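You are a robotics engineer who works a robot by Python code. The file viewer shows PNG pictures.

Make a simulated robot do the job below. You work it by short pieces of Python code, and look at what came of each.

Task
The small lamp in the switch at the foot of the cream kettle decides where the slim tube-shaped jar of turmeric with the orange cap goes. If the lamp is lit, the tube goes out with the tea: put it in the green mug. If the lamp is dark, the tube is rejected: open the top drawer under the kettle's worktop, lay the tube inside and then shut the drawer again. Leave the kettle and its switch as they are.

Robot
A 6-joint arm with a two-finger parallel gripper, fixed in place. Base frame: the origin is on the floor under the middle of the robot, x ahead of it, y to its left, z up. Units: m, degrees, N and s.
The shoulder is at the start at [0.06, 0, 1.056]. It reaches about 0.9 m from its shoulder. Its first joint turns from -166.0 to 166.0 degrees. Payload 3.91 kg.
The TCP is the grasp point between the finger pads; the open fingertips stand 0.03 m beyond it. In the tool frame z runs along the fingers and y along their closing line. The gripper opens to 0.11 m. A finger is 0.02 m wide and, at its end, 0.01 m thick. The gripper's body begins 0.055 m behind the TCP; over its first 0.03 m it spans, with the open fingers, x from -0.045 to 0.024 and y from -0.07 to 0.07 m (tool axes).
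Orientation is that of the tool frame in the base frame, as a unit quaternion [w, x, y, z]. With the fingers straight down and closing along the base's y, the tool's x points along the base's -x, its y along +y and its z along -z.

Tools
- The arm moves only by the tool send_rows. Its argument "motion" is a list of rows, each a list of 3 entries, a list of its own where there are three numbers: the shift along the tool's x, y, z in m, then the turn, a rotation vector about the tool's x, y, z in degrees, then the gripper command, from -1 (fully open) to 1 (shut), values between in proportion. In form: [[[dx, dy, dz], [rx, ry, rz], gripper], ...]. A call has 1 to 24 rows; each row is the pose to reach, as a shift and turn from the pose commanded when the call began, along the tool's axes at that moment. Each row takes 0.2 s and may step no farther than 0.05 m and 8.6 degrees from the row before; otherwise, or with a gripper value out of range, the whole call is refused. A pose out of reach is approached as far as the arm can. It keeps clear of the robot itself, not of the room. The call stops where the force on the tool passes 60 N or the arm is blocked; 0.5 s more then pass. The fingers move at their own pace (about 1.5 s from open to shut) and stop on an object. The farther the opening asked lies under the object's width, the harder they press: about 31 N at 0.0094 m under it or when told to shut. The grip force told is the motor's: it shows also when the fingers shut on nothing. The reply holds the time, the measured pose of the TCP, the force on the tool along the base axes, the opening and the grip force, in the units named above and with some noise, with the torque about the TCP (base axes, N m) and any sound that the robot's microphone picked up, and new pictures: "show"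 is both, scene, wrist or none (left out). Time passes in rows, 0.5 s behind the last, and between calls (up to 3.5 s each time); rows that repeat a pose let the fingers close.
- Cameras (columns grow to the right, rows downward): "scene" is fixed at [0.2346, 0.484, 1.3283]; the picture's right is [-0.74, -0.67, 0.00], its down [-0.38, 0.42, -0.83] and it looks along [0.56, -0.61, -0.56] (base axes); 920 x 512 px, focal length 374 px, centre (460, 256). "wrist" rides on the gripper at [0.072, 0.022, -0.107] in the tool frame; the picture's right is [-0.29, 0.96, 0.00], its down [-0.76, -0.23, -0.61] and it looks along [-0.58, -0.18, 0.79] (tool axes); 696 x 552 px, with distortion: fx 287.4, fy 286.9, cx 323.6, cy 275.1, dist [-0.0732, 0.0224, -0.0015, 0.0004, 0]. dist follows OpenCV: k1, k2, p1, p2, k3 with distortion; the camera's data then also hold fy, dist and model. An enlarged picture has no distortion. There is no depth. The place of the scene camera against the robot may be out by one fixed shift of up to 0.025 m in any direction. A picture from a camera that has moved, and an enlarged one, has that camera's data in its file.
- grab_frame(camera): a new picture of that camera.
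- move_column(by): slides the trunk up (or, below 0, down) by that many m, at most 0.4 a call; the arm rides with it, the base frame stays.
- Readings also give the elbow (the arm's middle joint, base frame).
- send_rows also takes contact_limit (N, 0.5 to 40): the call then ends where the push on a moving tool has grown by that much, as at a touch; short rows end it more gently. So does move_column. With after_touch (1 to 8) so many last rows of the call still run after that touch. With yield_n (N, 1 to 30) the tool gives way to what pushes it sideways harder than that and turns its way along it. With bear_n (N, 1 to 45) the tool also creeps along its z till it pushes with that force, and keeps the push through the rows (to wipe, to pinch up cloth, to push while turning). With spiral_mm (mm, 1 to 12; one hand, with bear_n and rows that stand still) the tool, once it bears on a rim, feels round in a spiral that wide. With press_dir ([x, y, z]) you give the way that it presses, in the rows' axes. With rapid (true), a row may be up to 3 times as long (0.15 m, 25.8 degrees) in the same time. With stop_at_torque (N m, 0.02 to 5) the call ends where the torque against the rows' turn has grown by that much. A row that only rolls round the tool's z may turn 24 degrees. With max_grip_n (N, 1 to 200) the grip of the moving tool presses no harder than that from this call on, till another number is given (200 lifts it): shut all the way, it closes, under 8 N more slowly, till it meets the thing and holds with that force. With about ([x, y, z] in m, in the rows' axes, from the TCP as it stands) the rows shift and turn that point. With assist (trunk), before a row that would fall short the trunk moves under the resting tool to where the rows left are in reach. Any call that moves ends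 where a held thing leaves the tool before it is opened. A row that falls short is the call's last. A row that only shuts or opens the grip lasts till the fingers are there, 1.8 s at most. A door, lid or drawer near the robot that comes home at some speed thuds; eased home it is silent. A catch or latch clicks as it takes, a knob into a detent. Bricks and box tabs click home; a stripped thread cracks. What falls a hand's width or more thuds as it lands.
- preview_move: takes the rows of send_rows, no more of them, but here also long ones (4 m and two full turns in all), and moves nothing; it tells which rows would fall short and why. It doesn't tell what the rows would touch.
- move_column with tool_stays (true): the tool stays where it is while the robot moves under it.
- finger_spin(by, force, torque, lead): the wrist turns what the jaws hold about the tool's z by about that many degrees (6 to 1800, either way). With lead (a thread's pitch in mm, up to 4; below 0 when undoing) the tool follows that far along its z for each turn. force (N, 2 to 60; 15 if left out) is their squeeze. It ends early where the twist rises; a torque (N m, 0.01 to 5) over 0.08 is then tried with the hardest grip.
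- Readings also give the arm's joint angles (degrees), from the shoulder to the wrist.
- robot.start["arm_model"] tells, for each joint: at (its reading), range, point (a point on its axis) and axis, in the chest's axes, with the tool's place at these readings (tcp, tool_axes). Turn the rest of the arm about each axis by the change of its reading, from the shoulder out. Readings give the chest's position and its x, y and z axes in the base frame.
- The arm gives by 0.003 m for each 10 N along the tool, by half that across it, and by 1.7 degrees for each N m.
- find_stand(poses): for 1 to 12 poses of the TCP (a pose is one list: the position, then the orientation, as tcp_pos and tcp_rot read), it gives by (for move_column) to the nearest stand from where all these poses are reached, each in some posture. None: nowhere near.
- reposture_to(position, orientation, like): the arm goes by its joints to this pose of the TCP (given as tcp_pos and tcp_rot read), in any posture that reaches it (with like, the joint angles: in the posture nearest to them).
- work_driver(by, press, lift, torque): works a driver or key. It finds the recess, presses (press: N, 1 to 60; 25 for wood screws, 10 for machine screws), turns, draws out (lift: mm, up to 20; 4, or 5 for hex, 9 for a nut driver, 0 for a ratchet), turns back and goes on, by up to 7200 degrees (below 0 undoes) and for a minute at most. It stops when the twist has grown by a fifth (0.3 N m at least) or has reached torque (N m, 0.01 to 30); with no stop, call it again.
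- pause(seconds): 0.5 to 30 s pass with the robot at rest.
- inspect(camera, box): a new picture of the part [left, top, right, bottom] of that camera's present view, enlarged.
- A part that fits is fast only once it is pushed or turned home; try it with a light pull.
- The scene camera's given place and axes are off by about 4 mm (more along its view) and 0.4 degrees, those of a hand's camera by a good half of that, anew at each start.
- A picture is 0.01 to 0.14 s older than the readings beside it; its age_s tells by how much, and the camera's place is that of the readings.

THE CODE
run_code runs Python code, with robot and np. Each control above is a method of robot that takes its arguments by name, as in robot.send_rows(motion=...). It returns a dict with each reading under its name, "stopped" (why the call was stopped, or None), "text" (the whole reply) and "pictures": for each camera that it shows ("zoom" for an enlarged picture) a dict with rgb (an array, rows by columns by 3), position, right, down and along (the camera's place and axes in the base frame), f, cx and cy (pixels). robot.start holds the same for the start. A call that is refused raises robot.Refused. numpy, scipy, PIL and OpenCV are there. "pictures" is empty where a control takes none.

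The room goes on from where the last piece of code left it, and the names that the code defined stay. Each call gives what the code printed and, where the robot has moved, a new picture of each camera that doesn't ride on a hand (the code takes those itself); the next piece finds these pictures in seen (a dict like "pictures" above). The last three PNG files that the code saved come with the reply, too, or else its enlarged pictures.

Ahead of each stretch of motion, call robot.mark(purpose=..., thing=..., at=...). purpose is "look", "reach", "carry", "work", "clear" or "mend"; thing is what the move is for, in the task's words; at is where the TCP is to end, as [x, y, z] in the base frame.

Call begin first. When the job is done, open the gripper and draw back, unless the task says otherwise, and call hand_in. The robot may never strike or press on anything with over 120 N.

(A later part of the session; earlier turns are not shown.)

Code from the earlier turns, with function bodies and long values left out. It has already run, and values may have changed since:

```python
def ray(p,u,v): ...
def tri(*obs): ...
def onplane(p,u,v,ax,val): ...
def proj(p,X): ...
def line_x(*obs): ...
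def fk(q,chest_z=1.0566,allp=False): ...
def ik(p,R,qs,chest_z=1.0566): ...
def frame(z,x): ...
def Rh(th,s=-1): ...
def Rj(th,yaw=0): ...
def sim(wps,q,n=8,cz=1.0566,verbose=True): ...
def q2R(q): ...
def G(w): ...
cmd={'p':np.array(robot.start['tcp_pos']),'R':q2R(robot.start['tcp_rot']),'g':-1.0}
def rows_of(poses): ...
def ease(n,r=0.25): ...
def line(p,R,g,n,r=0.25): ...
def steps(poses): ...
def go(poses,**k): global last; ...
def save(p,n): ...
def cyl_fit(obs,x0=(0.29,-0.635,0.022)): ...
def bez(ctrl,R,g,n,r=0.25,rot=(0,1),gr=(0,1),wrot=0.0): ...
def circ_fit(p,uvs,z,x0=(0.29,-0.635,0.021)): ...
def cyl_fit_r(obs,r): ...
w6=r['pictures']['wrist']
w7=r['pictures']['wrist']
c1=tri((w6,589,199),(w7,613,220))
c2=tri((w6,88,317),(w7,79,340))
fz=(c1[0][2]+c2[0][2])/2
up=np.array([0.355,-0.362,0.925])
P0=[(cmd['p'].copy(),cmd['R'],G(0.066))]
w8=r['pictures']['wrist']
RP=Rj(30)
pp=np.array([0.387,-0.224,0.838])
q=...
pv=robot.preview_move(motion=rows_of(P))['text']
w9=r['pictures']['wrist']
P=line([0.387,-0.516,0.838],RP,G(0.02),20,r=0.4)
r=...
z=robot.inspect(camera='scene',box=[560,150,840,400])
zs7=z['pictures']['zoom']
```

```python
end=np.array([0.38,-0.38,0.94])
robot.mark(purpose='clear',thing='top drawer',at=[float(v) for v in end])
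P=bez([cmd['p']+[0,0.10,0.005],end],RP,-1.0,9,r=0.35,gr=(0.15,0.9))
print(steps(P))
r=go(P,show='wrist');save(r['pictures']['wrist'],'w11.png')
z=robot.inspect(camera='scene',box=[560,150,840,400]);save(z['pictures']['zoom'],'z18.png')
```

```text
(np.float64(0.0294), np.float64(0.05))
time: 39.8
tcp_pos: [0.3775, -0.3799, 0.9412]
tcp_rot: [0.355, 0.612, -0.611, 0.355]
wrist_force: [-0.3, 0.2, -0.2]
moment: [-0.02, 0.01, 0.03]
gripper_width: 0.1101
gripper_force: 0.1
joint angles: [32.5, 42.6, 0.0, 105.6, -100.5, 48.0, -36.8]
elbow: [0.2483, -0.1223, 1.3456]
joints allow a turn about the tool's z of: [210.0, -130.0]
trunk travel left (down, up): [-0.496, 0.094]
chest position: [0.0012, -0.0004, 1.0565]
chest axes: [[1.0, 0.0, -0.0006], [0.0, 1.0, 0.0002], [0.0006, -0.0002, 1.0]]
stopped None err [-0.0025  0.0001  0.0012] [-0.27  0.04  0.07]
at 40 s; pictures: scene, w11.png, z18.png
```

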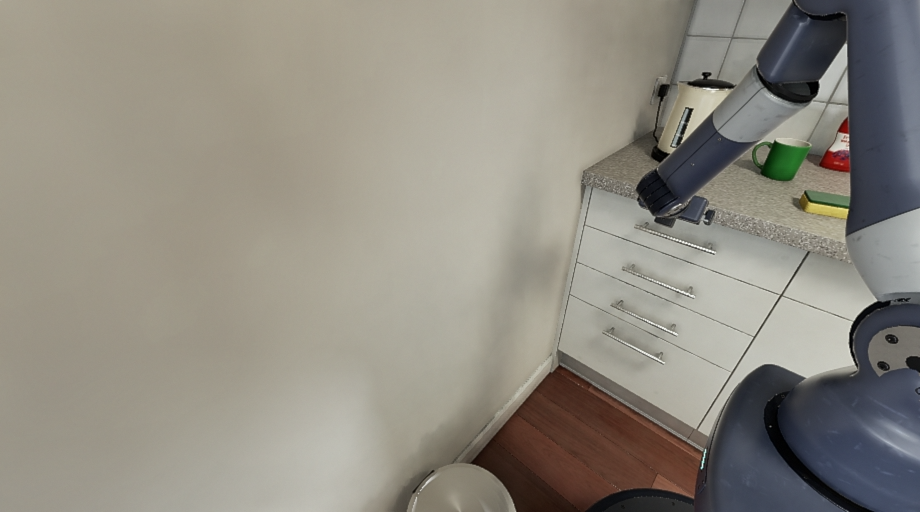

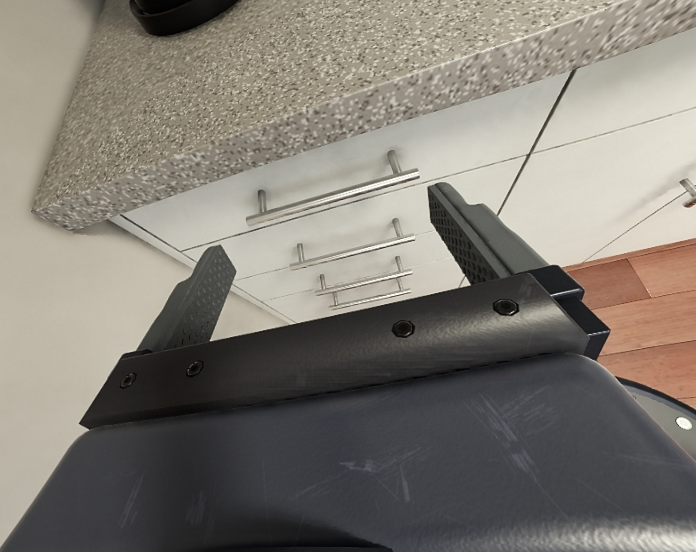

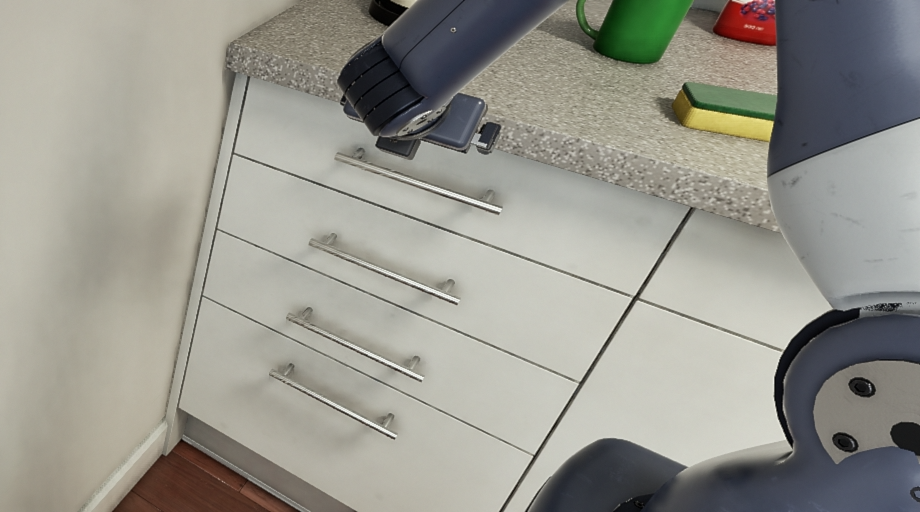

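Request:
hand_in()

```text
Handed in.
```

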